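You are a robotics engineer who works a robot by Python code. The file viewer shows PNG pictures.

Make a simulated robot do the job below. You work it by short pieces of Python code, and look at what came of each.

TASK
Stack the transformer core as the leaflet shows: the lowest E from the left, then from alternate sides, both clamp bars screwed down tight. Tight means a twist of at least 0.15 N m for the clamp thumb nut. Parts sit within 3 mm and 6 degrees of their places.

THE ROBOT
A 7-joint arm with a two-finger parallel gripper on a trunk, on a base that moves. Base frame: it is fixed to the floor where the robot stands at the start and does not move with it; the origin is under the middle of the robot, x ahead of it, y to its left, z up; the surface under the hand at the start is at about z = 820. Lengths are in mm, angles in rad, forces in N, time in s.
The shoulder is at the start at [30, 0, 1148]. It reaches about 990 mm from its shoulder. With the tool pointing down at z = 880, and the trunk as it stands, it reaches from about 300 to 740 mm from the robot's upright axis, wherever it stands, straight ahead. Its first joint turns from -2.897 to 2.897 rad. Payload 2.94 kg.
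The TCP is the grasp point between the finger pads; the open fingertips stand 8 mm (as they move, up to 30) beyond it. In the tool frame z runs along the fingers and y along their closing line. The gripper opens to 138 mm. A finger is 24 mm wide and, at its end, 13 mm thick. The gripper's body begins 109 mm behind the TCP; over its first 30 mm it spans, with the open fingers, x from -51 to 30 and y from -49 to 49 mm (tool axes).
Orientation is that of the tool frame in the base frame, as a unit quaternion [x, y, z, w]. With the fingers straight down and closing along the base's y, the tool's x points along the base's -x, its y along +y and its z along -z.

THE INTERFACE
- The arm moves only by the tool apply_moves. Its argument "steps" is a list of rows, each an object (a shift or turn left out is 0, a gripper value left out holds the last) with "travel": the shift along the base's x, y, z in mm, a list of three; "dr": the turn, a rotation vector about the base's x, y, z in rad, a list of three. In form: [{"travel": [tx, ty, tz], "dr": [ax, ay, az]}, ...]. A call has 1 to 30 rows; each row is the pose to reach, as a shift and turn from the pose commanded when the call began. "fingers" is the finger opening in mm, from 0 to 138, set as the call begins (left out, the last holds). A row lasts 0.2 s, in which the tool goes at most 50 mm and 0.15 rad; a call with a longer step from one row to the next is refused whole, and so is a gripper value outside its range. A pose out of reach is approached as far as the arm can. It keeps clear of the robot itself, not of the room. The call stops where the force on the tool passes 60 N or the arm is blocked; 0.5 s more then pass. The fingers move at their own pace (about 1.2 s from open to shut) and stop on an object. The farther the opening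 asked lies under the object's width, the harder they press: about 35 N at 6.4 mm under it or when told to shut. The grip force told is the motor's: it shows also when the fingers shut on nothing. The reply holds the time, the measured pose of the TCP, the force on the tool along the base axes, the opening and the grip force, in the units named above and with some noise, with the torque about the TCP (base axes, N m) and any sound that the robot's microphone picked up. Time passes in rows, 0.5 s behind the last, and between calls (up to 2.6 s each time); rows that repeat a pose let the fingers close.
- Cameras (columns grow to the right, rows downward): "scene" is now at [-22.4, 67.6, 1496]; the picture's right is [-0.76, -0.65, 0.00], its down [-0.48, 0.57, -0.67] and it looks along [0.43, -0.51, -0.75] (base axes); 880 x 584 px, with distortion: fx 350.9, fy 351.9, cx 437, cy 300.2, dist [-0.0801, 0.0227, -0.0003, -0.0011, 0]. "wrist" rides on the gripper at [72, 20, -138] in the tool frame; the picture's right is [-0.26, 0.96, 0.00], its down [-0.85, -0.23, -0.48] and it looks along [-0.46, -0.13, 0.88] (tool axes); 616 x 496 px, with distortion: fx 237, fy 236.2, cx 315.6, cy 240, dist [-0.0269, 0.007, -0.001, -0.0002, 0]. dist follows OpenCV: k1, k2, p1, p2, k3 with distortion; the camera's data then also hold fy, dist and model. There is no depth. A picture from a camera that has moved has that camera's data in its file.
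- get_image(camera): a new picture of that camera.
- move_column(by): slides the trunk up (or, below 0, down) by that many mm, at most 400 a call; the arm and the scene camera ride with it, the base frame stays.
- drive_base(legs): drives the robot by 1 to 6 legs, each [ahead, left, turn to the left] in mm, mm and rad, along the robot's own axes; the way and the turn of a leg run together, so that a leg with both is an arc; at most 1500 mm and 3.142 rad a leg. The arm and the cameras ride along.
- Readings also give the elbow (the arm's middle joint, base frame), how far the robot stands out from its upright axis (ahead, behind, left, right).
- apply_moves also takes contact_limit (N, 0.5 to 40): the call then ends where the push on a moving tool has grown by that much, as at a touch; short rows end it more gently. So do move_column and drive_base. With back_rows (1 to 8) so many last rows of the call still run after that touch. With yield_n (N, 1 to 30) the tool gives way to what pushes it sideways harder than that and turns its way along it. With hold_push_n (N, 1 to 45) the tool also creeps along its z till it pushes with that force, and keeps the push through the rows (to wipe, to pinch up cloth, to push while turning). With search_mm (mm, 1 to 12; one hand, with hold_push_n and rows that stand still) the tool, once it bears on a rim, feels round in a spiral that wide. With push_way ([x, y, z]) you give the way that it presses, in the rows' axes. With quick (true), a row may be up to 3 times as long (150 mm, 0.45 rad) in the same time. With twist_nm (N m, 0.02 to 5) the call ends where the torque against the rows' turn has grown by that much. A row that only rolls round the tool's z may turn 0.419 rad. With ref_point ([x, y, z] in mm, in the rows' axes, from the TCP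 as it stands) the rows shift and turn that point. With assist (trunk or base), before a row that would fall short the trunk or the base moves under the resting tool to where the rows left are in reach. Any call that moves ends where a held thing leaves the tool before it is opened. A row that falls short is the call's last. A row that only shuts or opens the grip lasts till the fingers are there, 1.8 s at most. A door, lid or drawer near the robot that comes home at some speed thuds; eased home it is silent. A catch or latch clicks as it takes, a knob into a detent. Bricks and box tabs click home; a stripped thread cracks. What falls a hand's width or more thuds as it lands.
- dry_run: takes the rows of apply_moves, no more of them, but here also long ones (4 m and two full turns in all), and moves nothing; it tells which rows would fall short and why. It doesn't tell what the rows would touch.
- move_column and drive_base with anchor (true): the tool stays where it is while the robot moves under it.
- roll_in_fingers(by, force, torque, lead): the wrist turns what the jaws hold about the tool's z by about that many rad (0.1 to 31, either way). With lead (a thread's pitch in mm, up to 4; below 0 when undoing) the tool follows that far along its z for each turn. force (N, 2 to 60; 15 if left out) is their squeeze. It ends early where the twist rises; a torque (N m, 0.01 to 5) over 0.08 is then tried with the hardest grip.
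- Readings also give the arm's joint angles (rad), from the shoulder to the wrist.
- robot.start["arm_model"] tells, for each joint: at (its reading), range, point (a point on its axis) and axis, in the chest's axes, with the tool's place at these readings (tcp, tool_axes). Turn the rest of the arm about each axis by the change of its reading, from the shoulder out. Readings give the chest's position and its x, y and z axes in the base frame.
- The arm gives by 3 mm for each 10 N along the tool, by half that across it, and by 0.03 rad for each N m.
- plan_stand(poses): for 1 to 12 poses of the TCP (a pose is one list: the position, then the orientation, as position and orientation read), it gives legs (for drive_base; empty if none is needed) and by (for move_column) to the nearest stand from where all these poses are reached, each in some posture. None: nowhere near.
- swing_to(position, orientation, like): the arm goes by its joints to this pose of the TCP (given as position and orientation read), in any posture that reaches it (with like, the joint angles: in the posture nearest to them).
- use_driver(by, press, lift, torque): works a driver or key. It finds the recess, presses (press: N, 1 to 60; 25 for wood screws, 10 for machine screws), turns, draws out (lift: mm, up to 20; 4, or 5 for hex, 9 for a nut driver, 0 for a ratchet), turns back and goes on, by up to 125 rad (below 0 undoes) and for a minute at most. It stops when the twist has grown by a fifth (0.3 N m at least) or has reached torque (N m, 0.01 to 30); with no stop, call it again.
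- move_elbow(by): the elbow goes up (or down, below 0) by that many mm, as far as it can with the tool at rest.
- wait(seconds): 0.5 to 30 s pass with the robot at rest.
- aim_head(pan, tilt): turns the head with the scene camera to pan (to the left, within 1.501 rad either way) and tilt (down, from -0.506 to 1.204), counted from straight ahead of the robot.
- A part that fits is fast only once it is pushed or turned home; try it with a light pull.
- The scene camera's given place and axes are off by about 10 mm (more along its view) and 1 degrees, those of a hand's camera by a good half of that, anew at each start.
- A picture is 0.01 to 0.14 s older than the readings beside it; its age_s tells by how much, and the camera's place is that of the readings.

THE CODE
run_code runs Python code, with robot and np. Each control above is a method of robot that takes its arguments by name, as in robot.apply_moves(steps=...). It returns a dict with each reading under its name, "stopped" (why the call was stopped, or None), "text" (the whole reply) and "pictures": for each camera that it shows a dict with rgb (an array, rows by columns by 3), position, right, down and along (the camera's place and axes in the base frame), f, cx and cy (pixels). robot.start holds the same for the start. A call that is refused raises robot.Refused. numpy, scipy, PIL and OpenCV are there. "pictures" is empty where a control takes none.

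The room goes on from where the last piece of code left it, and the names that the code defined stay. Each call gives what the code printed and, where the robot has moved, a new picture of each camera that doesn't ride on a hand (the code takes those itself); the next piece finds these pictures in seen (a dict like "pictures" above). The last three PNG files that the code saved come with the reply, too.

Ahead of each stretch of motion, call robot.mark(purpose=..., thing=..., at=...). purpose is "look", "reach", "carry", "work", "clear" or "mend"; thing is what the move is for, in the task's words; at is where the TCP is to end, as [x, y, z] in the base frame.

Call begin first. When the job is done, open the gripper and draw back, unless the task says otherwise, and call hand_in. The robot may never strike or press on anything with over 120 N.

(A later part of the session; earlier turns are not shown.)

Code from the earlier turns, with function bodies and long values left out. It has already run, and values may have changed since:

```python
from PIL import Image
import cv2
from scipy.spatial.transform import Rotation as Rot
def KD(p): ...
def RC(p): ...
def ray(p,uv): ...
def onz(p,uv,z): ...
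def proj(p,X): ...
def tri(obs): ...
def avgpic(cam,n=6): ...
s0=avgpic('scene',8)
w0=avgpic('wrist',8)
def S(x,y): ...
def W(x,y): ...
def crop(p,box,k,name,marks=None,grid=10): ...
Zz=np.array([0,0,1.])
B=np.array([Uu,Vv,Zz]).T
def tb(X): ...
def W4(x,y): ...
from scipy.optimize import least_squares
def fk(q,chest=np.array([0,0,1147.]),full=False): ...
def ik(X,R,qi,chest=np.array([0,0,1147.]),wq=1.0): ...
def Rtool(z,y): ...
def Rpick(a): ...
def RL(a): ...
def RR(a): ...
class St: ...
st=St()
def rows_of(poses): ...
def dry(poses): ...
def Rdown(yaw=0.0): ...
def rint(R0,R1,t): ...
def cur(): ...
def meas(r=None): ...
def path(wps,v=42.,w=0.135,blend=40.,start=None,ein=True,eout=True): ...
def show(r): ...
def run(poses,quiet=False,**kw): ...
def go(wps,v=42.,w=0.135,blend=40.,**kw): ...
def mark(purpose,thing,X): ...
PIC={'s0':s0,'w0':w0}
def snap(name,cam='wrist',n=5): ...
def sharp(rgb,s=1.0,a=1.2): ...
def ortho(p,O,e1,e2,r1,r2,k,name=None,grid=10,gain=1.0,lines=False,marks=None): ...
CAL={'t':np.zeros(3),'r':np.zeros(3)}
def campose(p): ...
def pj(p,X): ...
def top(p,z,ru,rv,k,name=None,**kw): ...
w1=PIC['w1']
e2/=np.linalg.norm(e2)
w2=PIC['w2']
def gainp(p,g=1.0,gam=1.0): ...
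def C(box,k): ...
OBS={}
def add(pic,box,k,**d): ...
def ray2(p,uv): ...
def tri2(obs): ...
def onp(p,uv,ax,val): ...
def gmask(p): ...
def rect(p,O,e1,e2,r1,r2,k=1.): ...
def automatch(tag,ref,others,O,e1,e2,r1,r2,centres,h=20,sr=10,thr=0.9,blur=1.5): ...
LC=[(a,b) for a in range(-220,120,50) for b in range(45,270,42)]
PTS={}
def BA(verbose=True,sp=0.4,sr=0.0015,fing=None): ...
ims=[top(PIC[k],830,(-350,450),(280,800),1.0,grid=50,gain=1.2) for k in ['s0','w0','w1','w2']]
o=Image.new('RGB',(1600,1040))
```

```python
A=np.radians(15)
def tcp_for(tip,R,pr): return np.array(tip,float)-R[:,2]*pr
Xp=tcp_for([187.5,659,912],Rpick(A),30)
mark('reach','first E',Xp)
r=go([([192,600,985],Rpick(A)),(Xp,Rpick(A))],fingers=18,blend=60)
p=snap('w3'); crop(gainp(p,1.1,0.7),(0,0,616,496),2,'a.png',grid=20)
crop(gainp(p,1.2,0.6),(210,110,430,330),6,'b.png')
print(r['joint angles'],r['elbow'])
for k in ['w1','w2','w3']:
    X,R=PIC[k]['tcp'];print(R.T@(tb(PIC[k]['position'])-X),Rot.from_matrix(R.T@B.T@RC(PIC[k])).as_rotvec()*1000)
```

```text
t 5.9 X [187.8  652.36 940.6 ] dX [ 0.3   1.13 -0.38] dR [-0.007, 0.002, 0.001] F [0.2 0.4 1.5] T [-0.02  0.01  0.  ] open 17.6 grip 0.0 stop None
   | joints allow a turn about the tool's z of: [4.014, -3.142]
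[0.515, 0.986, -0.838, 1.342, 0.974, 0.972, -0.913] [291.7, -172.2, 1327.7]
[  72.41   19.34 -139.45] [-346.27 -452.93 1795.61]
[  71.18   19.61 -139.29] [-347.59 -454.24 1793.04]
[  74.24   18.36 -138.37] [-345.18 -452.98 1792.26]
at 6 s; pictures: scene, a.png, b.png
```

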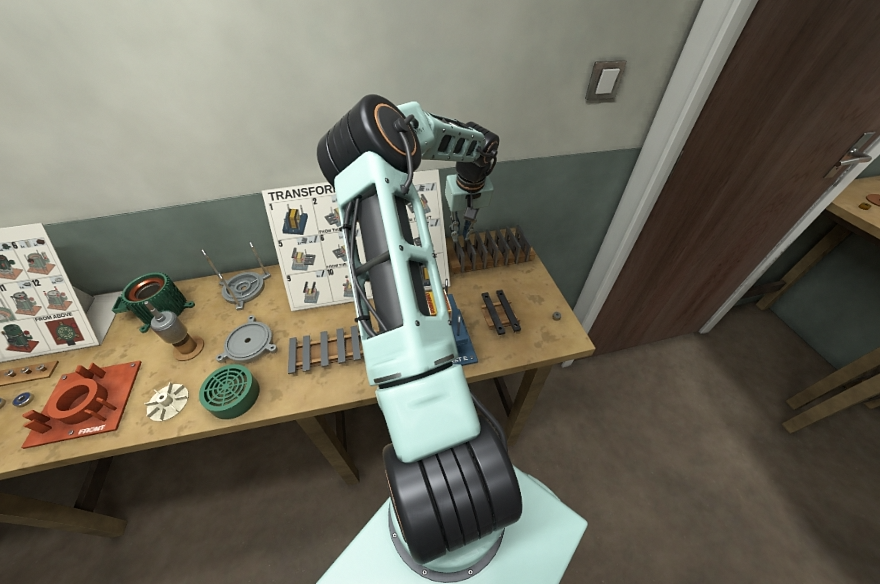

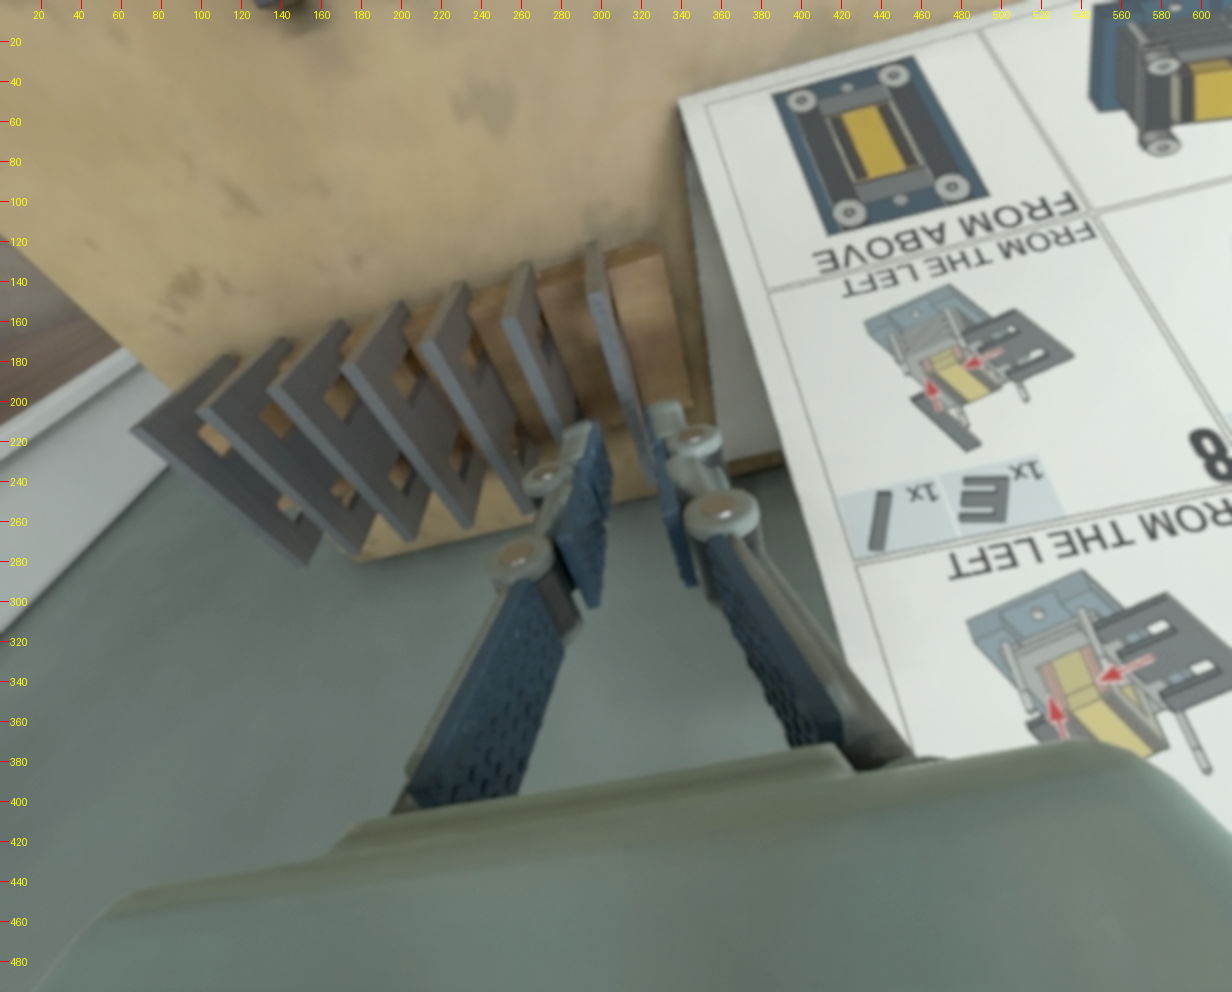

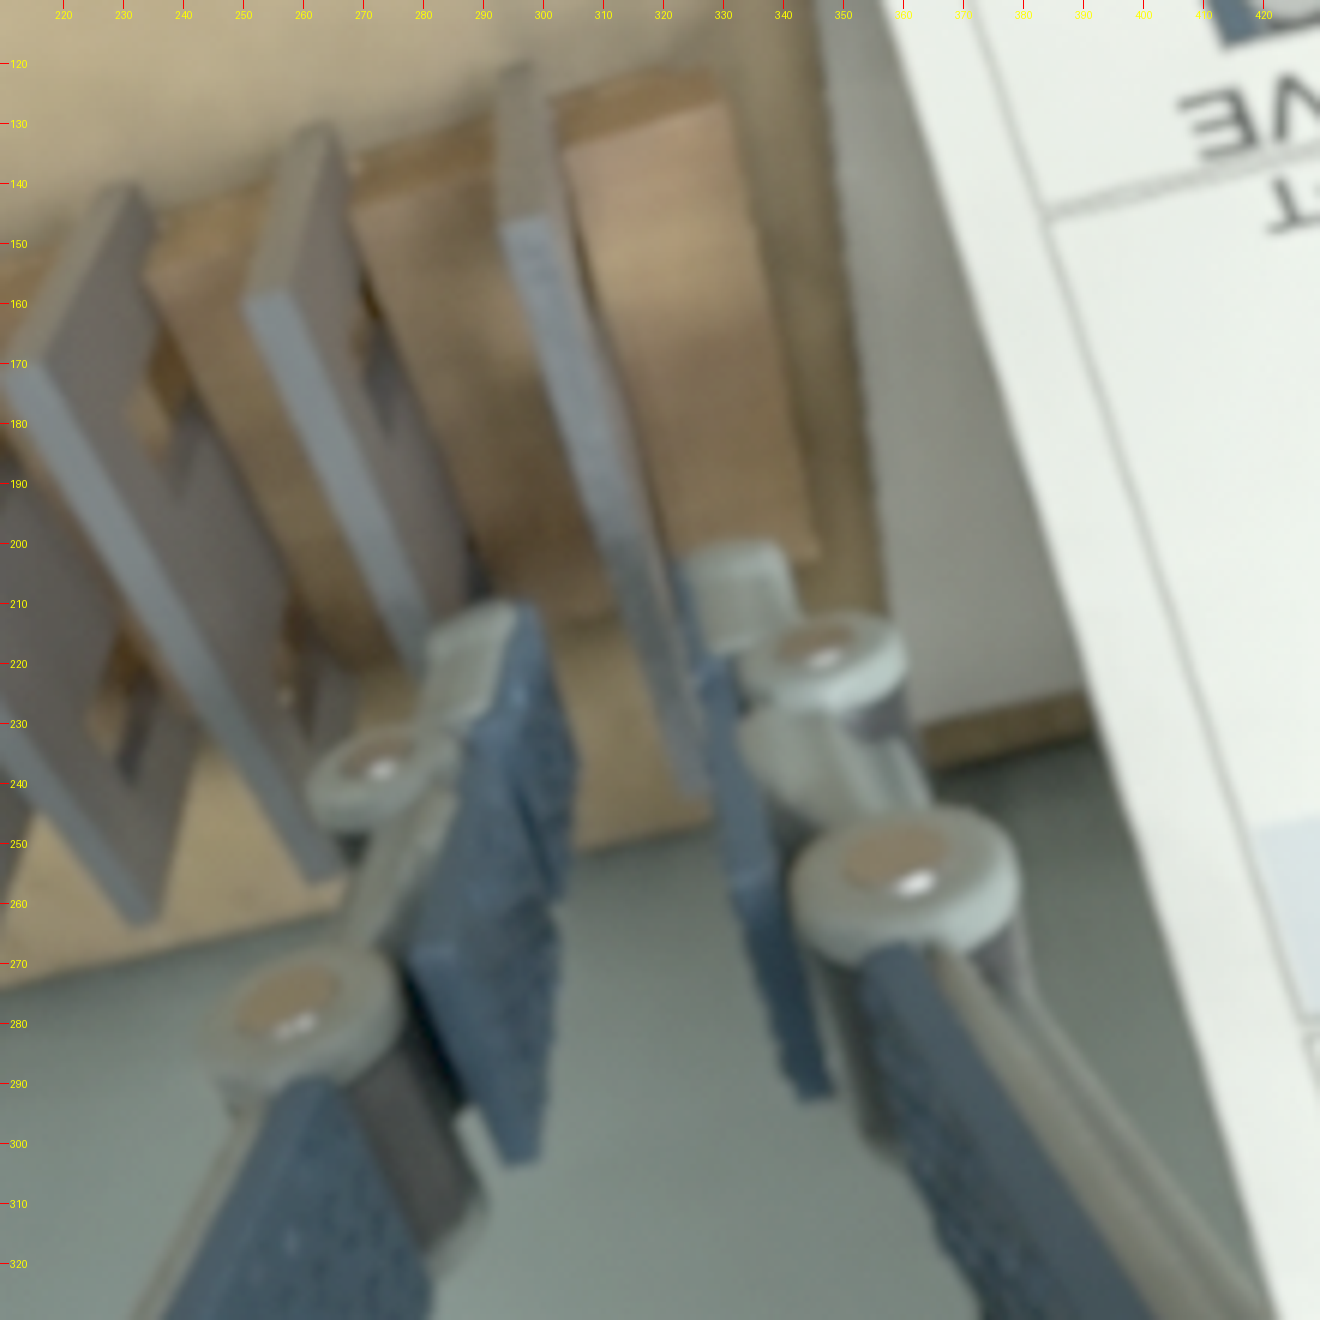

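```python
TM=np.array([72.3,19.6,-138.7]); RM=Rot.from_rotvec(np.array([-346.3,-453.3,1793.7])/1000).as_matrix()
print(RM.T, B.T@RC(w0), Rot.from_matrix(Rot.from_quat([0,1,0.0005,-0.001]).as_matrix().T@RC(w0)).as_rotvec())
def toolpose(p):
    R=B.T@RC(p)@RM.T; return tb(p['position'])-R@TM,R
def pjt(p,Xt):
    X,R=toolpose(p); return pj(p,X+np.atleast_2d(Xt)@R.T)
w3=PIC['w3']
crop(gainp(w3,1.2,0.6),(50,140,270,300),6,'a.png')
crop(gainp(w2,1.1,0.6),(220,210,270,290),12,'b.png')
im1=crop(gainp(w1,1.1,0.6),(180,235,240,315),8,'c.png');im2=crop(gainp(w1,1.1,0.6),(405,180,465,260),8,'c.png');im3=crop(gainp(w2,1.1,0.6),(365,180,425,260),8,'c.png')
o=Image.new('RGB',(1440,640));[o.paste(im,(480*i,0)) for i,im in enumerate([im1,im2,im3])];o.save('c.png')
print(automatch('L2','w2',['w3','w1','s0'],[0,572,824],[1,0,0],np.array([0,.51,.86]),(-290,160),(0,310),[(a,b) for a in range(-40,125,28) for b in range(30,250,28)],h=16,thr=0.88,blur=1.5))
```

```text
[[-0.26  0.97  0.  ]
 [-0.85 -0.23 -0.47]
 [-0.46 -0.12  0.88]] [[-0.93 -0.32 -0.17]
 [-0.36  0.82  0.44]
 [ 0.    0.47 -0.88]] [-0.35 -0.45  1.79]
{'w3': 0, 'w1': 6, 's0': 6}
at 6 s; pictures: a.png, b.png, c.png
```

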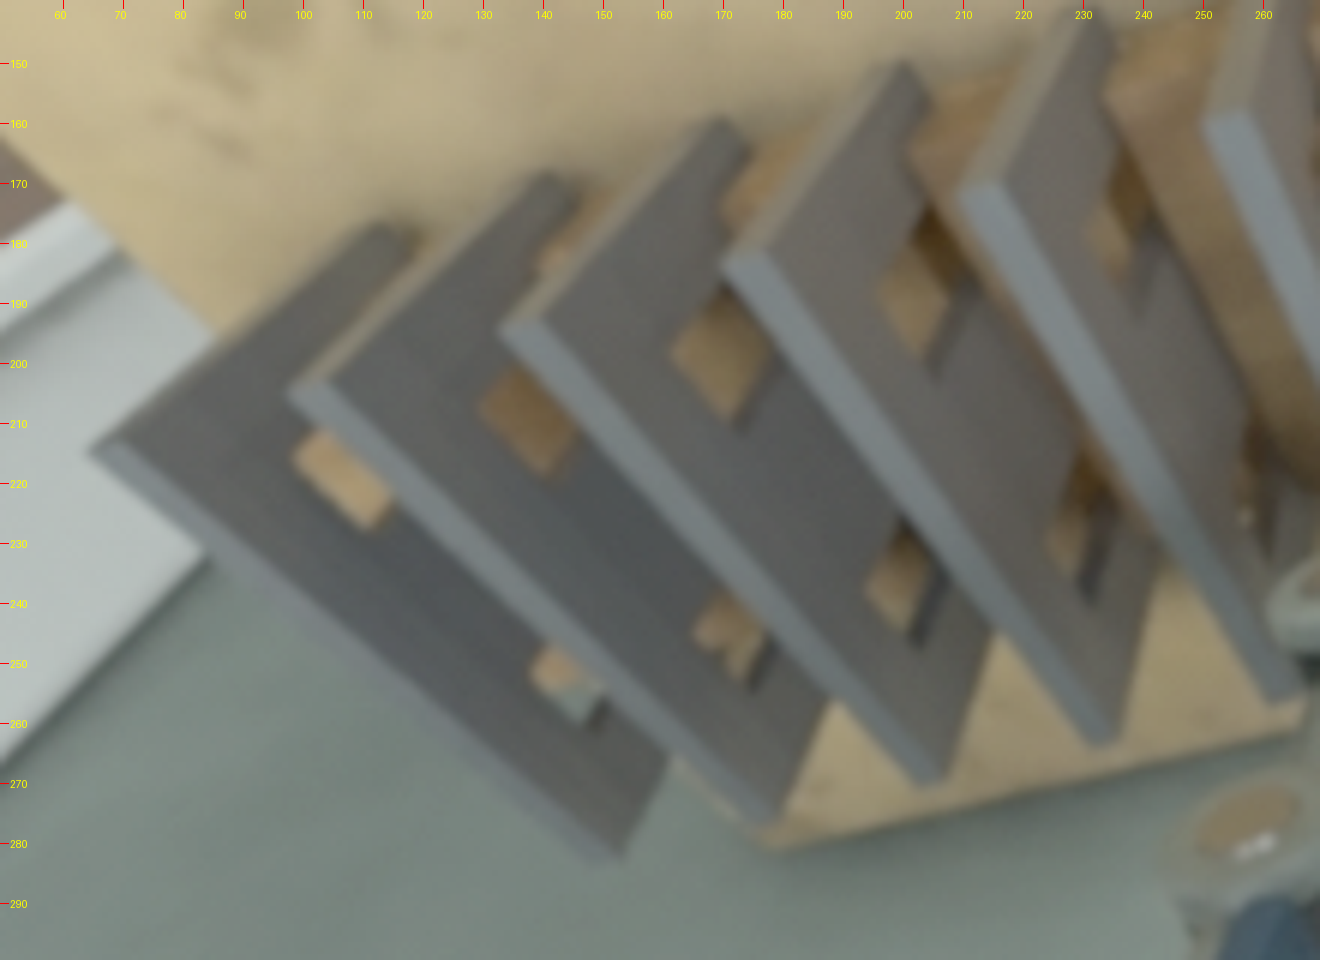

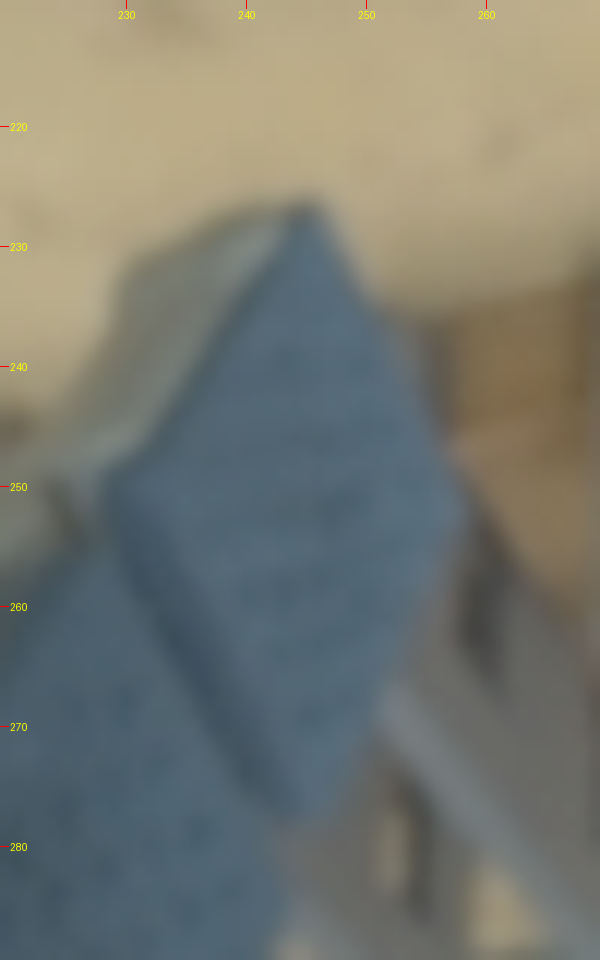

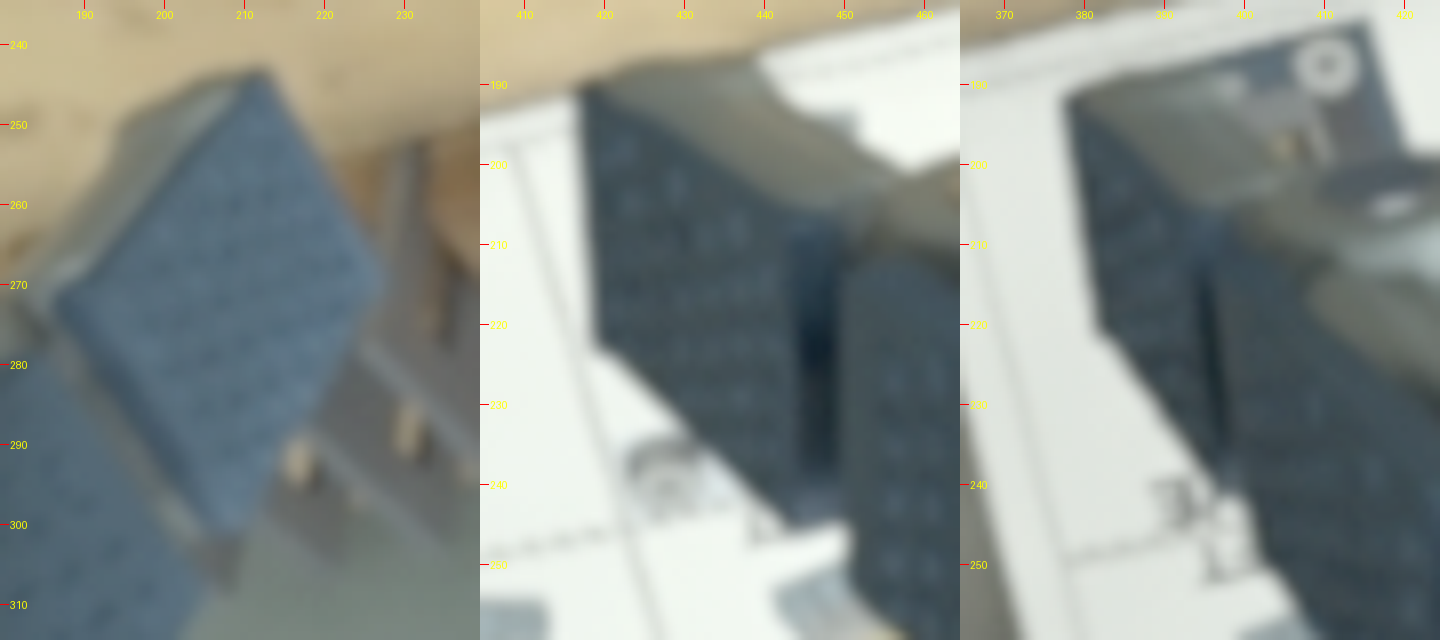

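```python
_gm=gmask
def gmask(p):
    if p['rgb'].shape[1]==616 and p.get('open',138)<40:
        m=np.ones(p['rgb'].shape[:2],np.uint8)
        cv2.fillPoly(m,[np.array([(0,496),(0,470),(60,435),(185,400),(240,270),(270,205),(345,192),(385,245),(385,280),(465,372),(540,362),(616,400),(616,496)])],0)
        m[:3]=0;m[-3:]=0;m[:,:3]=0;m[:,-3:]=0
        return m
    return _gm(p)
LN=np.array([0,.51,.86]);LN/=np.linalg.norm(LN)
print(automatch('L3','w3',['w2','w1','s0'],[0,572,824],[1,0,0],LN,(-290,170),(0,310),[(a,b) for a in range(-40,125,24) for b in range(30,250,24)],h=16,thr=0.88,blur=2))
add('w3',(210,110),6,E1f=(523,222),E2f=(265,297),E1b=(693,797),E3b=(325,880))
add('w3',(50,140),6,E3f=(978,187),E4f=(741,260),E5f=(518,325),E6f=(309,387),E7f=(105,447),E4b=(1104,746),E5b=(930,786),E6b=(764,825),E7b=(612,861))
add('w3',(0,0),2,lfBR=(677,99))
add('s0',(440,215),12,E5f=(828,402),E6f=(958,380),E7f=(1083,358),E7b=(928,140))
FO=[]  # (pic, pixel, sx, sy, base)
def addf(pic,box,k,lst):
    f=C(box,k)
    for xy,sx,sy,b in lst: FO.append((pic,f(*xy),sx,sy,b))
addf('w1',(180,235),8,[((265,64),1,-1,0),((388,285),-1,-1,0),((80,298),1,-1,1),((238,538),-1,-1,1)])
addf('w1',(405,180),8,[((97,88),1,1,0),((114,345),-1,1,0),((308,528),-1,1,1)])
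addf('w2',(220,210),12,[((315,192),1,-1,0),((472,510),-1,-1,0),((138,480),1,-1,1),((328,822),-1,-1,1)])
addf('w2',(365,180),8,[((102,95),1,1,0),((136,327),-1,1,0)])
addf('w3',(210,110),6,[((532,600),1,-1,0),((580,760),-1,-1,0),((668,565),1,1,0)])
FP={'hw':12.,'len':25.,'dw':0.,'w1':8.,'w2':20.,'w3':30.}
def BA(verbose=True,sp=0.4,sr=0.0015):
    names=[n for n in OBS if len(OBS[n])>=2]
    pics=sorted({p for n in names for p in OBS[n]})
    X0=np.array([tri2([(PIC[p],uv) for p,uv in OBS[n].items()]) for n in names])
    idx={p:[(i,OBS[n][p]) for i,n in enumerate(names) if p in OBS[n]] for p in pics}
    I={p:np.array([a for a,b in idx[p]]) for p in pics};UV={p:np.array([b for a,b in idx[p]]) for p in pics}
    fk_=list(FP);n0=12+6*len(pics);npz=n0+len(fk_)
    def f(x,det=False):
        CAL.update(t=x[0:3],r=x[3:6]/300,st=x[6:9],sr=x[9:12]/300);FP.update(zip(fk_,x[n0:npz]))
        X=x[npz:].reshape(-1,3);res=[];dd={}
        for j,p in enumerate(pics):
            d=x[12+6*j:18+6*j];o,_=campose(PIC[p])
            Xp=(X[I[p]]-o-d[:3])@Rot.from_rotvec(d[3:]/300).as_matrix()+o
            e=pj(PIC[p],Xp)-UV[p];dd[p]=e;res.append(e.ravel()/0.4);res.append(np.r_[d[:3]/sp,d[3:]/300/sr])
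        res.append(np.r_[x[0:3]/5,x[3:6]/300/0.008,x[6:9]/10,x[9:12]/300/0.017])
        fe=[]
        for p in sorted({a[0] for a in FO}):
            L=[a for a in FO if a[0]==p]
            fe.append(pjt(PIC[p],[[sx*FP['hw'],sy*(PIC[p]['open']/2+FP['dw']),FP[p]-b*FP['len']] for _,uv,sx,sy,b in L])-np.array([a[1] for a in L]))
        fe=np.vstack(fe);dd['f']=fe;res.append(fe.ravel()/0.6);res.append([(FP['w1']-8)/0.7,FP['dw']/0.3])
        return dd if det else np.concatenate(res)
    x0=np.r_[CAL['t'],CAL['r']*300,CAL['st'],CAL['sr']*300,np.zeros(6*len(pics)),list(FP.values()),X0.ravel()]
    s=least_squares(f,x0,loss='soft_l1',f_scale=1.5,max_nfev=15)
    dd=f(s.x,True);cov=np.linalg.inv(s.jac.T@s.jac);sd=np.sqrt(np.diag(cov))
    for i,n in enumerate(names): PTS[n]=s.x[npz+3*i:npz+3*i+3]
    print('cal t',CAL['t'],'+-',sd[:3],'r mrad',CAL['r']*1e3,'+-',sd[3:6]/.3,'scene',CAL['st'],CAL['sr']*1e3)
    print({k:round(float(v),2) for k,v in FP.items()},sd[n0:npz],'finger rms',np.sqrt((dd['f']**2).mean()),np.abs(dd['f']).max())
    for j,p in enumerate(pics):
        print(p,len(dd[p]),'rms %.2f'%np.sqrt((dd[p]**2).mean()),s.x[12+6*j:18+6*j],[(names[I[p][k]],dd[p][k].round(1).tolist()) for k in range(len(dd[p])) if np.abs(dd[p][k]).max()>1.2])
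    if verbose:
        for i,n in enumerate(names):
            if '_' not in n and (verbose is True or any(n.startswith(v) for v in verbose)): print(n,PTS[n],sd[npz+3*i:npz+3*i+3])
BA()
print(toolpose(w3)[0],cur()[0])
```

```text
{'w2': 0, 'w1': 21, 's0': 20}
cal t [0.61 1.33 3.16] +- [0.37 0.53 1.12] r mrad [0.38 4.27 4.99] +- [1.91 1.94 2.01] scene [ -7.78 -12.38 -10.61] [-13.46   8.33   8.86]
{'hw': 11.6, 'len': 34.59, 'dw': 0.67, 'w1': 7.56, 'w2': 23.26, 'w3': 29.07} [0.15 0.52 0.34 0.76 0.93 1.19] finger rms 0.8456889529860856 3.653334206765038
s0 92 rms 0.18 [-0.03  0.03  0.02 -0.03  0.   -0.04] [('E7b', [-0.1, -1.8])]
w0 56 rms 0.24 [-0.01  0.39 -0.11  0.04 -0.08 -0.19] []
w1 75 rms 0.11 [ 0.16 -0.39 -0.02 -0.15 -0.38  0.11] []
w2 36 rms 0.15 [ 0.35 -1.15 -0.27 -0.12 -0.34  0.11] []
w3 32 rms 0.07 [-0.22 -0.46  0.1  -0.19  0.17 -0.01] []
b2f [256.02 393.9  840.39] [0.94 0.93 2.19]
b1f [216.37 394.5  839.16] [0.78 0.93 2.16]
b2b [256.6  497.06 841.59] [1.08 1.59 2.55]
b1b [217.06 498.79 839.  ] [0.84 1.58 2.46]
nutR [372.3  403.32 834.83] [1.5  0.99 2.21]
b1FR [223.53 380.66 839.12] [0.86 0.9  2.28]
b1BR [225.42 512.36 837.8 ] [1.08 1.96 2.94]
b1BL [209.61 514.08 835.3 ] [0.96 1.94 2.92]
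b2FR [265.12 380.8  837.19] [1.18 0.92 2.52]
b2BR [265.63 512.04 838.5 ] [1.56 2.15 3.25]
lfBR [139.93 568.73 826.08] [0.57 1.06 1.47]
nutB [ -7.48 516.98 833.33] [0.93 2.51 3.47]
nutC [ 89.17 526.05 834.65] [2.37 5.1  8.16]
scF [ 65.25 355.94 893.76] [0.6  1.12 2.68]
scFL [  2.4  340.64 829.71] [0.81 1.08 2.67]
scFR [129.27 339.91 827.63] [0.84 1.01 2.62]
scBR [131.09 471.49 838.38] [ 3.11  9.39 21.01]
cFL [ 42.78 377.92 963.18] [0.61 1.44 2.56]
cFR [ 86.67 374.74 967.75] [0.57 1.31 2.43]
cBR [ 88.05 439.06 962.79] [0.48 0.94 1.28]
cBL [ 43.31 440.4  961.22] [0.54 1.72 2.22]
sFLt [ 32.81 357.74 967.59] [0.77 1.61 3.77]
sFRt [ 96.9  357.07 968.71] [0.6  1.08 2.25]
plFR [139.76 327.81 827.56] [0.86 0.95 2.49]
plFL [ -8.97 329.05 826.93] [0.87 1.05 2.7 ]
plBR [145.95 468.81 862.6 ] [ 4.27 19.07 39.84]
pedBR [115.99 473.06 904.71] [0.5  1.19 1.62]
sBRt [ 97.77 459.75 968.72] [0.46 1.01 1.31]
sBLt [ 33.94 460.46 967.58] [0.61 3.63 3.8 ]
plBL [ -7.56 487.75 825.63] [0.95 2.96 4.4 ]
pedBL [ 16.57 474.53 903.05] [0.78 3.42 4.34]
pedFL [ 16.36 342.57 905.37] [0.69 1.06 2.52]
pedFR [115.48 343.24 902.41] [0.91 1.11 2.97]
pedFRi [ 88.86 342.5  903.87] [0.72 1.1  2.95]
pedFLi [ 40.95 343.51 904.  ] [0.62 1.09 2.73]
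E1f [186.15 607.95 890.14] [0.54 1.1  1.58]
E2f [217.96 607.85 890.03] [0.63 1.11 1.62]
E3f [249.48 607.22 890.73] [0.76 1.1  1.56]
E4f [281.46 607.24 890.99] [0.89 1.1  1.52]
E1b [188.03 702.72 889.99] [0.7  2.49 2.38]
E2b [220.11 706.15 887.66] [1.39 5.92 4.06]
E3b [252.13 704.67 886.7 ] [1.38 2.73 2.6 ]
E5f [313.13 606.93 891.1 ] [1.67 1.21 2.11]
E6f [344.66 606.85 890.91] [1.83 1.19 1.98]
E7f [375.23 606.24 892.01] [1.89 1.17 1.83]
E7b [376.73 701.06 890.18] [2.69 2.36 2.48]
[189.05 650.49 939.72] [187.5  651.24 940.98]
at 6 s; pictures: none, as the robot has not moved
```

```python
for i in range(4):
    r=robot.wait(seconds=0.5); st.last=r
    p=robot.get_image(camera='wrist')['pictures']['wrist']
    X,R=meas();Xc,Rc=toolpose(p)
    print(r['clock'],X,Xc,Rot.from_matrix(R@cur()[1].T).as_rotvec()*1e3,Rot.from_matrix(Rc@cur()[1].T).as_rotvec()*1e3,tb(r['wrist_force']),r['chest position'],r['opening'])
for a in FO:
    p,uv,sx,sy,b=a
    print(p,sx,sy,b,pjt(PIC[p],[sx*FP['hw'],sy*(PIC[p]['open']/2+FP['dw']),FP[p]-b*FP['len']])[0]-uv)
```

```text
6.5 [187.27 652.22 940.9 ] [186.56 650.74 940.62] [-3.04  2.78  1.56] [-3.69  1.41  3.  ] [0.24 0.68 0.4 ] [-0.1, 0.1, 1147.8] 17.6
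7.0 [187.33 652.14 941.  ] [186.64 650.66 940.62] [-3.04  2.78  1.56] [-3.68  1.38  2.85] [-0.6  0.3  0.7] [-0.1, 0.1, 1147.8] 17.6
7.5 [187.33 652.14 941.  ] [186.64 650.64 940.61] [-3.04  2.78  1.56] [-3.85  1.42  2.82] [-0.26  0.18  1.  ] [-0.1, 0.1, 1147.8] 17.6
8.0 [187.33 652.14 941.  ] [186.64 650.63 940.61] [-3.04  2.78  1.56] [-3.86  1.37  2.86] [-0.02  0.36 -0.3 ] [-0.1, 0.1, 1147.8] 17.6
w1 1 -1 0 [ 0.17 -0.02]
w1 -1 -1 0 [-0.71 -1.31]
w1 1 -1 1 [0.62 0.04]
w1 -1 -1 1 [ 0.08 -0.33]
w1 1 1 0 [-0.43 -0.07]
w1 -1 1 0 [-0.14  0.39]
w1 -1 1 1 [0.23 3.65]
w2 1 -1 0 [0.59 0.2 ]
w2 -1 -1 0 [-0.76 -0.56]
w2 1 -1 1 [ 1.23 -0.15]
w2 -1 -1 1 [0.4  0.47]
w2 1 1 0 [-0.2   0.29]
w2 -1 1 0 [0.14 0.82]
w3 1 -1 0 [-0.86  0.11]
w3 -1 -1 0 [-0.02  0.09]
w3 1 1 0 [ 1.16 -0.52]
at 8 s; pictures: scene
```

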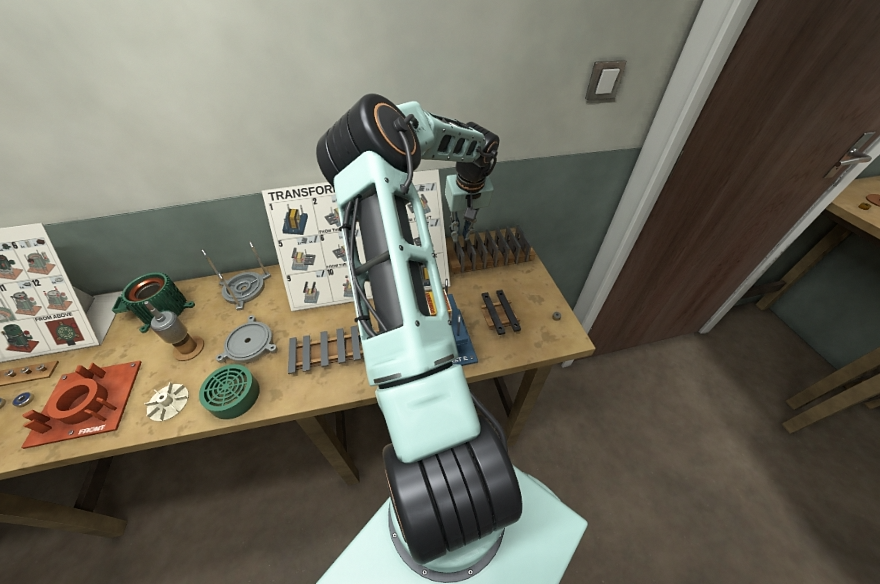

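```python
w4=snap('w4')
print(w3['age_s'],w4['age_s'])
for nm,box in [('lf',(380,20,480,130)),('lf2',(480,270,600,360)),('E',(130,150,240,260)),('fing',(250,230,380,300))]:
    a=cv2.cvtColor(w3['rgb'],cv2.COLOR_RGB2GRAY)[box[1]:box[3],box[0]:box[2]].astype(np.float32);b=cv2.cvtColor(w4['rgb'],cv2.COLOR_RGB2GRAY)[box[1]:box[3],box[0]:box[2]].astype(np.float32)
    M=np.eye(2,3,dtype=np.float32);cc,M=cv2.findTransformECC(a,b,M,cv2.MOTION_TRANSLATION);print(nm,M[:,2])
for n in ['lfBR','E4f','E4b','E5f']:
    if n in PTS: print(n,pj(w4,PTS[n])-pj(w3,PTS[n]))
for X in [[90,595,860],[100,680,1000]]: print(pj(w3,X),pj(w4,X)-pj(w3,X))
```

```text
0.037 0.038
lf [-0.7   0.13]
lf2 [-2.13 -0.29]
E [-0.31 -0.31]
fing [-0.01 -0.04]
lfBR [[-3.43  0.07]]
E4f [[-2.91  0.03]]
E5f [[-2.75  0.  ]]
[[421.49  74.29]] [[-3.92  0.19]]
[[504.21 316.14]] [[-6.16 -0.85]]
at 8 s; pictures: none, as the robot has not moved
```

```python
def track(a,b,names=None):
    ns=[n for n in OBS if a in OBS[n]]
    g=lambda p:cv2.cvtColor(PIC[p]['rgb'],cv2.COLOR_RGB2GRAY)
    P=np.array([OBS[n][a] for n in ns],np.float32)
    Q,ok,_=cv2.calcOpticalFlowPyrLK(g(a),g(b),P,None,winSize=(15,15),maxLevel=1)
    for n,q,o in zip(ns,Q,ok):
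        if o: OBS[n][b]=tuple(q); del OBS[n][a]
track('w3','w4')
FO[:]=[a for a in FO if not (a[0]=='w1' and a[3]==1 and a[4]==1)]
FO[:]=[(('w4',)+a[1:] if a[0]=='w3' else a) for a in FO]; FP['w4']=FP.pop('w3')
del OBS['plBR'];del OBS['E7b']['s0']
LOOSE={'w1','w2','w3'}
import inspect
def BA(verbose=True,sp=0.4,sr=0.0015):
    names=[n for n in OBS if len(OBS[n])>=2]
    pics=sorted({p for n in names for p in OBS[n]})
    X0=np.array([tri2([(PIC[p],uv) for p,uv in OBS[n].items()]) for n in names])
    idx={p:[(i,OBS[n][p]) for i,n in enumerate(names) if p in OBS[n]] for p in pics}
    I={p:np.array([a for a,b in idx[p]]) for p in pics};UV={p:np.array([b for a,b in idx[p]]) for p in pics}
    fk_=list(FP);n0=12+6*len(pics);npz=n0+len(fk_)
    def f(x,det=False):
        CAL.update(t=x[0:3],r=x[3:6]/300,st=x[6:9],sr=x[9:12]/300);FP.update(zip(fk_,x[n0:npz]))
        X=x[npz:].reshape(-1,3);res=[];dd={}
        for j,p in enumerate(pics):
            d=x[12+6*j:18+6*j];o,_=campose(PIC[p]);k=4 if p in LOOSE else 1
            Xp=(X[I[p]]-o-d[:3])@Rot.from_rotvec(d[3:]/300).as_matrix()+o
            e=pj(PIC[p],Xp)-UV[p];dd[p]=e;res.append(e.ravel()/0.35);res.append(np.r_[d[:3]/sp,d[3:]/300/sr]/k)
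        res.append(np.r_[x[0:3]/5,x[3:6]/300/0.008,x[6:9]/10,x[9:12]/300/0.017])
        fe=[]
        for p in sorted({a[0] for a in FO}):
            L=[a for a in FO if a[0]==p]
            fe.append(pjt(PIC[p],[[sx*FP['hw'],sy*(PIC[p]['open']/2+FP['dw']),FP[p]-b*FP['len']] for _,uv,sx,sy,b in L])-np.array([a[1] for a in L]))
        fe=np.vstack(fe);dd['f']=fe;res.append(fe.ravel()/0.7);res.append([(FP['w1']-8)/0.7,FP['dw']/0.5])
        return dd if det else np.concatenate(res)
    x0=np.r_[CAL['t'],CAL['r']*300,CAL['st'],CAL['sr']*300,np.zeros(6*len(pics)),list(FP.values()),X0.ravel()]
    s=least_squares(f,x0,loss='soft_l1',f_scale=1.5,max_nfev=15)
    dd=f(s.x,True);cov=np.linalg.inv(s.jac.T@s.jac);sd=np.sqrt(np.diag(cov))
    for i,n in enumerate(names): PTS[n]=s.x[npz+3*i:npz+3*i+3]
    print('cal t',CAL['t'],'+-',sd[:3],'r mrad',CAL['r']*1e3,'+-',sd[3:6]/.3,'scene',CAL['st'],CAL['sr']*1e3)
    print({k:round(float(v),2) for k,v in FP.items()},sd[n0:npz],'finger rms %.2f %.2f'%(np.sqrt((dd['f']**2).mean()),np.abs(dd['f']).max()))
    for j,p in enumerate(pics):
        print(p,len(dd[p]),'rms %.2f'%np.sqrt((dd[p]**2).mean()),s.x[12+6*j:18+6*j],[(names[I[p][k]],dd[p][k].round(1).tolist()) for k in range(len(dd[p])) if np.abs(dd[p][k]).max()>1.2])
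    if verbose:
        for i,n in enumerate(names):
            if '_' not in n and (verbose is True or any(n.startswith(v) for v in verbose)): print(n,PTS[n],sd[npz+3*i:npz+3*i+3])
BA()
for n in range(1,8):
    print(n,[onp(w4,OBS['E%d%s'%(n,e)]['w4'],2,890) for e in 'fb' if 'w4' in OBS['E%d%s'%(n,e)]])
top(gainp(w4,1.2,0.6),890,(160,400),(590,720),6,'a.png')
```

```text
cal t [0.51 0.39 5.2 ] +- [0.44 0.57 1.08] r mrad [-4.5   5.31  6.49] +- [2.25 2.29 2.35] scene [ -7.59 -10.69 -11.04] [-11.63   5.41  11.33]
{'hw': 11.56, 'len': 34.13, 'dw': 0.13, 'w1': 7.86, 'w2': 23.32, 'w4': 28.58} [0.16 0.58 0.3  0.7  0.89 1.21] finger rms 0.49 1.16
s0 91 rms 0.12 [-0.01  0.    0.02 -0.02  0.01 -0.03] []
w0 55 rms 0.21 [ 0.04  0.1  -0.02 -0.11 -0.05 -0.03] []
w1 75 rms 0.09 [-0.78 -0.88 -0.38 -0.19  0.46  0.54] []
w2 35 rms 0.13 [-0.17 -1.43 -1.35  0.26  0.67  0.5 ] []
w3 3 rms 0.01 [-0.55  0.13  0.75  0.37  0.65  0.09] []
w4 28 rms 0.06 [ 0.06  0.02  0.05  0.17 -0.1  -0.01] []
b2f [254.5  396.19 837.25] [1.03 1.03 2.35]
b1f [214.87 396.81 836.  ] [0.91 1.03 2.31]
b2b [255.04 499.42 838.99] [1.05 1.58 2.49]
b1b [215.53 501.28 836.29] [0.87 1.57 2.42]
nutR [370.84 405.71 831.3 ] [1.51 1.11 2.43]
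b1FR [222.09 382.98 835.79] [0.99 1.   2.43]
b1BR [223.91 514.93 835.11] [1.05 1.87 2.78]
b1BL [208.08 516.72 832.58] [0.95 1.86 2.76]
b2FR [263.57 383.1  834.02] [1.24 1.01 2.61]
b2BR [264.03 514.42 835.99] [1.43 2.03 3.04]
lfBR [138.14 571.92 823.34] [0.64 1.   1.5 ]
nutB [ -9.81 519.89 830.87] [1.   2.39 3.26]
nutC [ 88.4  526.49 835.87] [2.04 4.31 6.8 ]
scF [ 63.52 357.66 891.39] [0.85 1.17 2.7 ]
scFL [  0.27 342.73 826.79] [1.08 1.2  2.74]
scFR [127.45 341.99 824.69] [1.01 1.09 2.81]
scBR [130.44 471.   842.26] [ 2.69  7.86 17.31]
cFL [ 41.25 379.36 961.01] [0.84 1.42 2.58]
cFR [ 85.19 376.06 965.69] [0.73 1.29 2.5 ]
cBR [ 86.68 440.93 960.07] [0.65 1.06 1.56]
cBL [ 41.69 442.36 958.89] [0.73 1.68 2.28]
sFLt [ 31.31 359.09 965.39] [1.04 1.59 3.71]
sFRt [ 95.46 358.43 966.4 ] [0.75 1.11 2.43]
plFR [137.98 329.89 824.48] [1.04 1.04 2.71]
plFL [-11.14 331.1  824.02] [1.13 1.19 2.78]
pedBR [114.52 475.45 901.87] [0.63 1.26 1.8 ]
sBRt [ 96.42 461.71 965.99] [0.62 1.14 1.56]
sBLt [ 32.29 462.57 965.27] [0.76 3.27 3.46]
plBL [ -9.84 490.4  823.25] [1.04 2.79 4.09]
pedBL [ 14.66 476.71 900.93] [0.88 3.1  3.94]
pedFL [ 14.59 344.25 902.8 ] [0.97 1.14 2.57]
pedFR [113.86 344.91 899.85] [1.02 1.13 2.9 ]
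pedFRi [ 87.21 344.15 901.38] [0.91 1.13 2.88]
pedFLi [ 39.24 345.18 901.5 ] [0.9  1.14 2.71]
E1f [184.65 610.86 887.73] [0.55 1.   1.56]
E2f [216.76 610.87 887.39] [0.63 1.   1.61]
E3f [248.39 610.04 888.15] [0.74 0.98 1.57]
E4f [280.6  610.08 888.45] [0.88 0.99 1.57]
E1b [186.25 706.22 887.97] [0.68 2.43 2.39]
E2b [218.46 707.39 887.06] [1.25 5.3  3.67]
E3b [251.94 710.39 882.7 ] [1.28 2.64 2.58]
E5f [312.79 609.95 888.12] [1.51 1.09 2.01]
E6f [344.28 609.63 888.25] [1.61 1.07 1.89]
E7f [374.84 608.9  889.54] [1.68 1.06 1.79]
1 [array([184.39, 609.86, 890.  ]), array([185.91, 703.95, 890.  ])]
2 [array([215.91, 609.76, 890.  ])]
3 [array([247.28, 609.19, 890.  ]), array([247.78, 702.97, 890.  ])]
4 [array([279.49, 609.42, 890.  ]), array([280.29, 703.36, 890.  ])]
5 [array([310.92, 609.12, 890.  ]), array([312.13, 703.03, 890.  ])]
6 [array([342.12, 608.82, 890.  ]), array([343.91, 702.74, 890.  ])]
7 [array([373.94, 608.57, 890.  ]), array([374.04, 702.72, 890.  ])]
at 8 s; pictures: a.png
```

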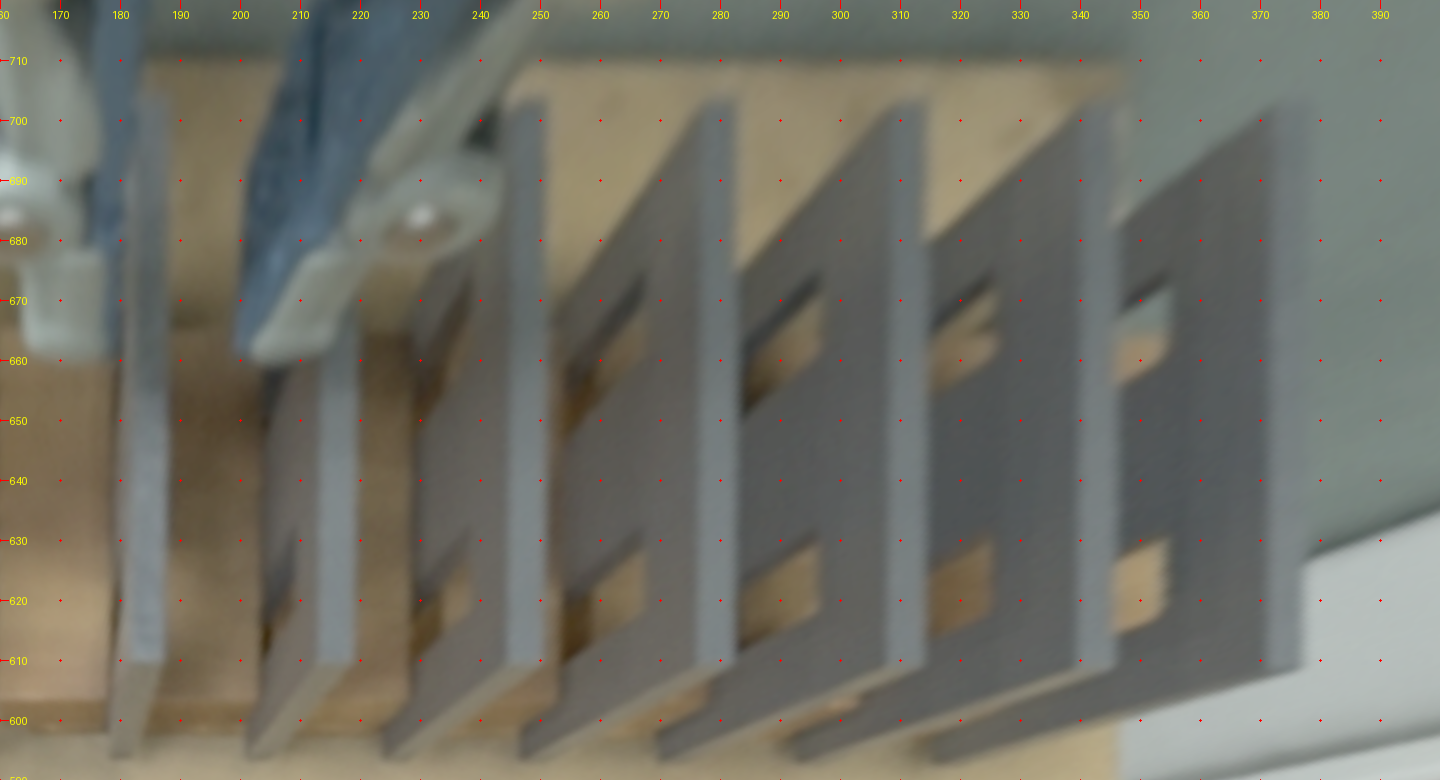

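```python
Bold=B.copy()
th=np.radians(-37.05)
Vv=np.array([np.cos(th),np.sin(th),0]);Uu=np.array([np.sin(th),-np.cos(th),0]);B=np.array([Uu,Vv,Zz]).T
for n in PTS: PTS[n]=B.T@Bold@PTS[n]
for n in ['sFLt','sFRt','sBLt','sBRt','cFL','cFR','cBL','cBR','pedFL','pedFR','pedBL','pedBR','pedFLi','pedFRi','nutB','nutC','nutR','lfBR']: print(n,PTS[n])
EP={}
for n in range(1,8):
    L=[onp(w4,OBS['E%d%s'%(n,e)]['w4'],2,888) for e in 'fb' if 'w4' in OBS['E%d%s'%(n,e)]];print(n,L);EP[n]=L
f=C((330,0),6)
for xy in [(567,158),(770,210),(708,602),(543,487),(750,797)]:
    print(onp(w2,f(*xy),0,PTS['cBR'][0]-0.3))
def prot(w): return 30-(63.4-np.sqrt(63.4**2-(w/2-21)**2))
print([round(prot(w),1) for w in (0,6,12,18,30,96,104,110,120,130,138)])
print(cur()[0],toolpose(w4)[0])
for ad in [0,15]:
    a=np.radians(ad)
    r=dry([([185,620,1010],Rpick(A)),([60,430,1060],Rot.from_rotvec([0,-0.8,0]).as_matrix()@Rpick(A)),([-55,408,980],RL(A)),([-55,408,905],RL(A)),([-10,408,905],RL(A)),([-20,408,922],RL(a)),([-5,408,922],RL(a))])
    r=dry([([215,620,1010],Rpick(A)),([220,430,1000],Rot.from_rotvec([0,0.8,0]).as_matrix()@Rpick(A)),([190,408,980],RR(A)),([190,408,910],RR(A)),([140,408,910],RR(A)),([150,408,922],RR(a)),([127,408,922],RR(a))])
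```

```text
sFLt [ 27.86 359.37 965.39]
sFRt [ 92.02 359.33 966.4 ]
sBLt [ 27.85 462.86 965.27]
sBRt [ 91.99 462.61 965.99]
cFL [ 37.61 379.74 961.01]
cFR [ 81.58 376.86 965.69]
cBL [ 37.44 442.74 958.89]
cBR [ 82.44 441.74 960.07]
pedFL [ 11.28 344.38 902.8 ]
pedFR [110.54 345.99 899.85]
pedBL [ 10.08 476.82 900.93]
pedBR [109.95 476.53 901.87]
pedFLi [ 35.93 345.54 901.5 ]
pedFRi [ 83.9  344.97 901.38]
nutB [-14.8  519.77 830.87]
nutC [ 83.34 527.32 835.87]
nutR [366.93 409.25 831.3 ]
lfBR [132.64 573.22 823.34]
1 [array([178.73, 612.35, 888.  ]), array([179.35, 707.61, 888.  ])]
2 [array([210.63, 612.56, 888.  ])]
3 [array([242.39, 612.28, 888.  ]), array([241.99, 707.21, 888.  ])]
4 [array([275.  , 612.83, 888.  ]), array([274.89, 707.93, 888.  ])]
5 [array([306.81, 612.83, 888.  ]), array([307.13, 707.91, 888.  ])]
6 [array([338.39, 612.83, 888.  ]), array([339.29, 707.91, 888.  ])]
7 [array([370.61, 612.89, 888.  ]), array([369.79, 708.19, 888.  ])]
[ 82.14 396.31 900.46]
[ 82.14 395.73 944.86]
[ 82.14 429.06 944.76]
[ 82.14 429.17 900.43]
[ 82.14 444.15 959.59]
[np.float64(26.4), np.float64(27.4), np.float64(28.2), np.float64(28.9), np.float64(29.7), np.float64(24.0), np.float64(21.9), np.float64(20.1), np.float64(16.6), np.float64(12.2), np.float64(8.0)]
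[181.24 653.01 940.98] [180.39 652.4  940.61]
every row is in reach
every row is in reach
every row is in reach
every row is in reach
at 8 s; pictures: scene
```

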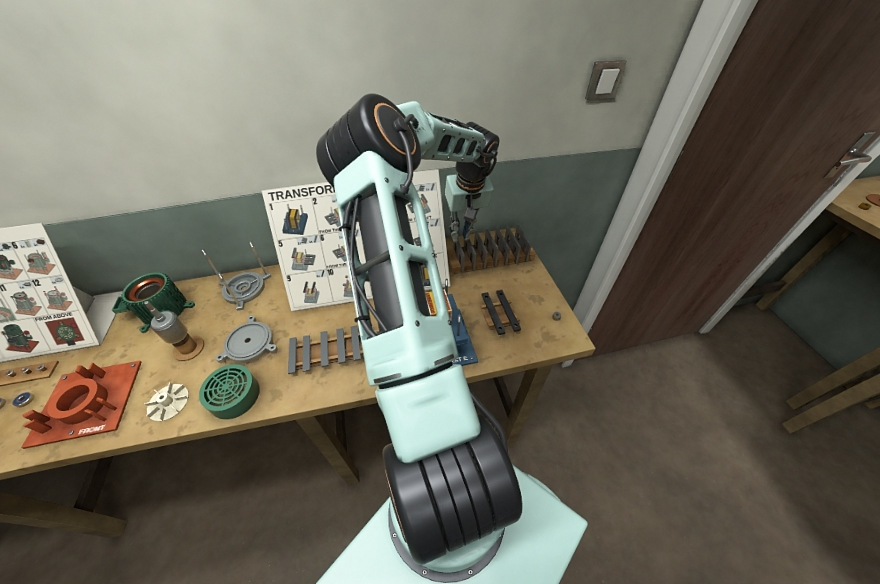

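```python
def settle(name=None,n=4,t=0.5):
    r=robot.wait(seconds=t); st.last=r
    p=snap(name or '_tmp',n=n); X,R=toolpose(p); Xc,Rc=cur(); p['cmd']=(Xc,Rc); p['F']=tb(r['wrist_force']); p['T']=tb(r['torque'])
    print(name,'tool',X,'tool-cmd',X-Xc,'rot mrad',Rot.from_matrix(R@Rc.T).as_rotvec()*1e3,'read-cmd',meas()[0]-Xc,'F',p['F'],'T',p['T'],'open',r['opening'],'grip',r['gripper_force'])
    return p
def hold(n=1,**kw): return run([cur()]*n,**kw)
off=toolpose(w4)[0]-cur()[0]
Xg=tcp_for([179.0,660.2,875],Rpick(A),prot(6))-off
mark('reach','first E',Xg)
r=go([(Xg,Rpick(A))],v=16,contact_limit=8)
if not r['stopped']:
    r=hold(1,fingers=0)
    p=settle('g1'); crop(gainp(p,1.2,0.6),(210,110,430,330),5,'a.png')
```

```text
t 10.1 X [180.51 652.99 903.1 ] dX [ 0.66 -0.73  1.27] dR [-0.004, 0.001, 0.003] F [-0.6 -0.7 -0.6] T [ 0.04 -0.01  0.  ] open 17.6 grip 0.2 stop None
   | joints allow a turn about the tool's z of: [4.014, -3.142]
t 10.8 X [180.51 652.99 902.9 ] dX [ 0.66 -0.73  1.07] dR [-0.004, 0.001, 0.003] F [-0.24 -0.18 -0.1 ] T [-0.03 -0.01 -0.04] open 6.2 grip 34.7 stop None
   | mean force: [-0.21, 0.19, -0.02]
   | joints allow a turn about the tool's z of: [4.014, -3.142]
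g1 tool [179.49 654.58 901.92] tool-cmd [-0.36  0.86  0.09] rot mrad [-3.4   3.3   3.64] read-cmd [ 0.66 -0.73  1.07] F [ 0.54 -0.22  0.1 ] T [-0.01  0.04  0.  ] open 6.2 grip 34.4
at 11 s; pictures: scene, a.png
```

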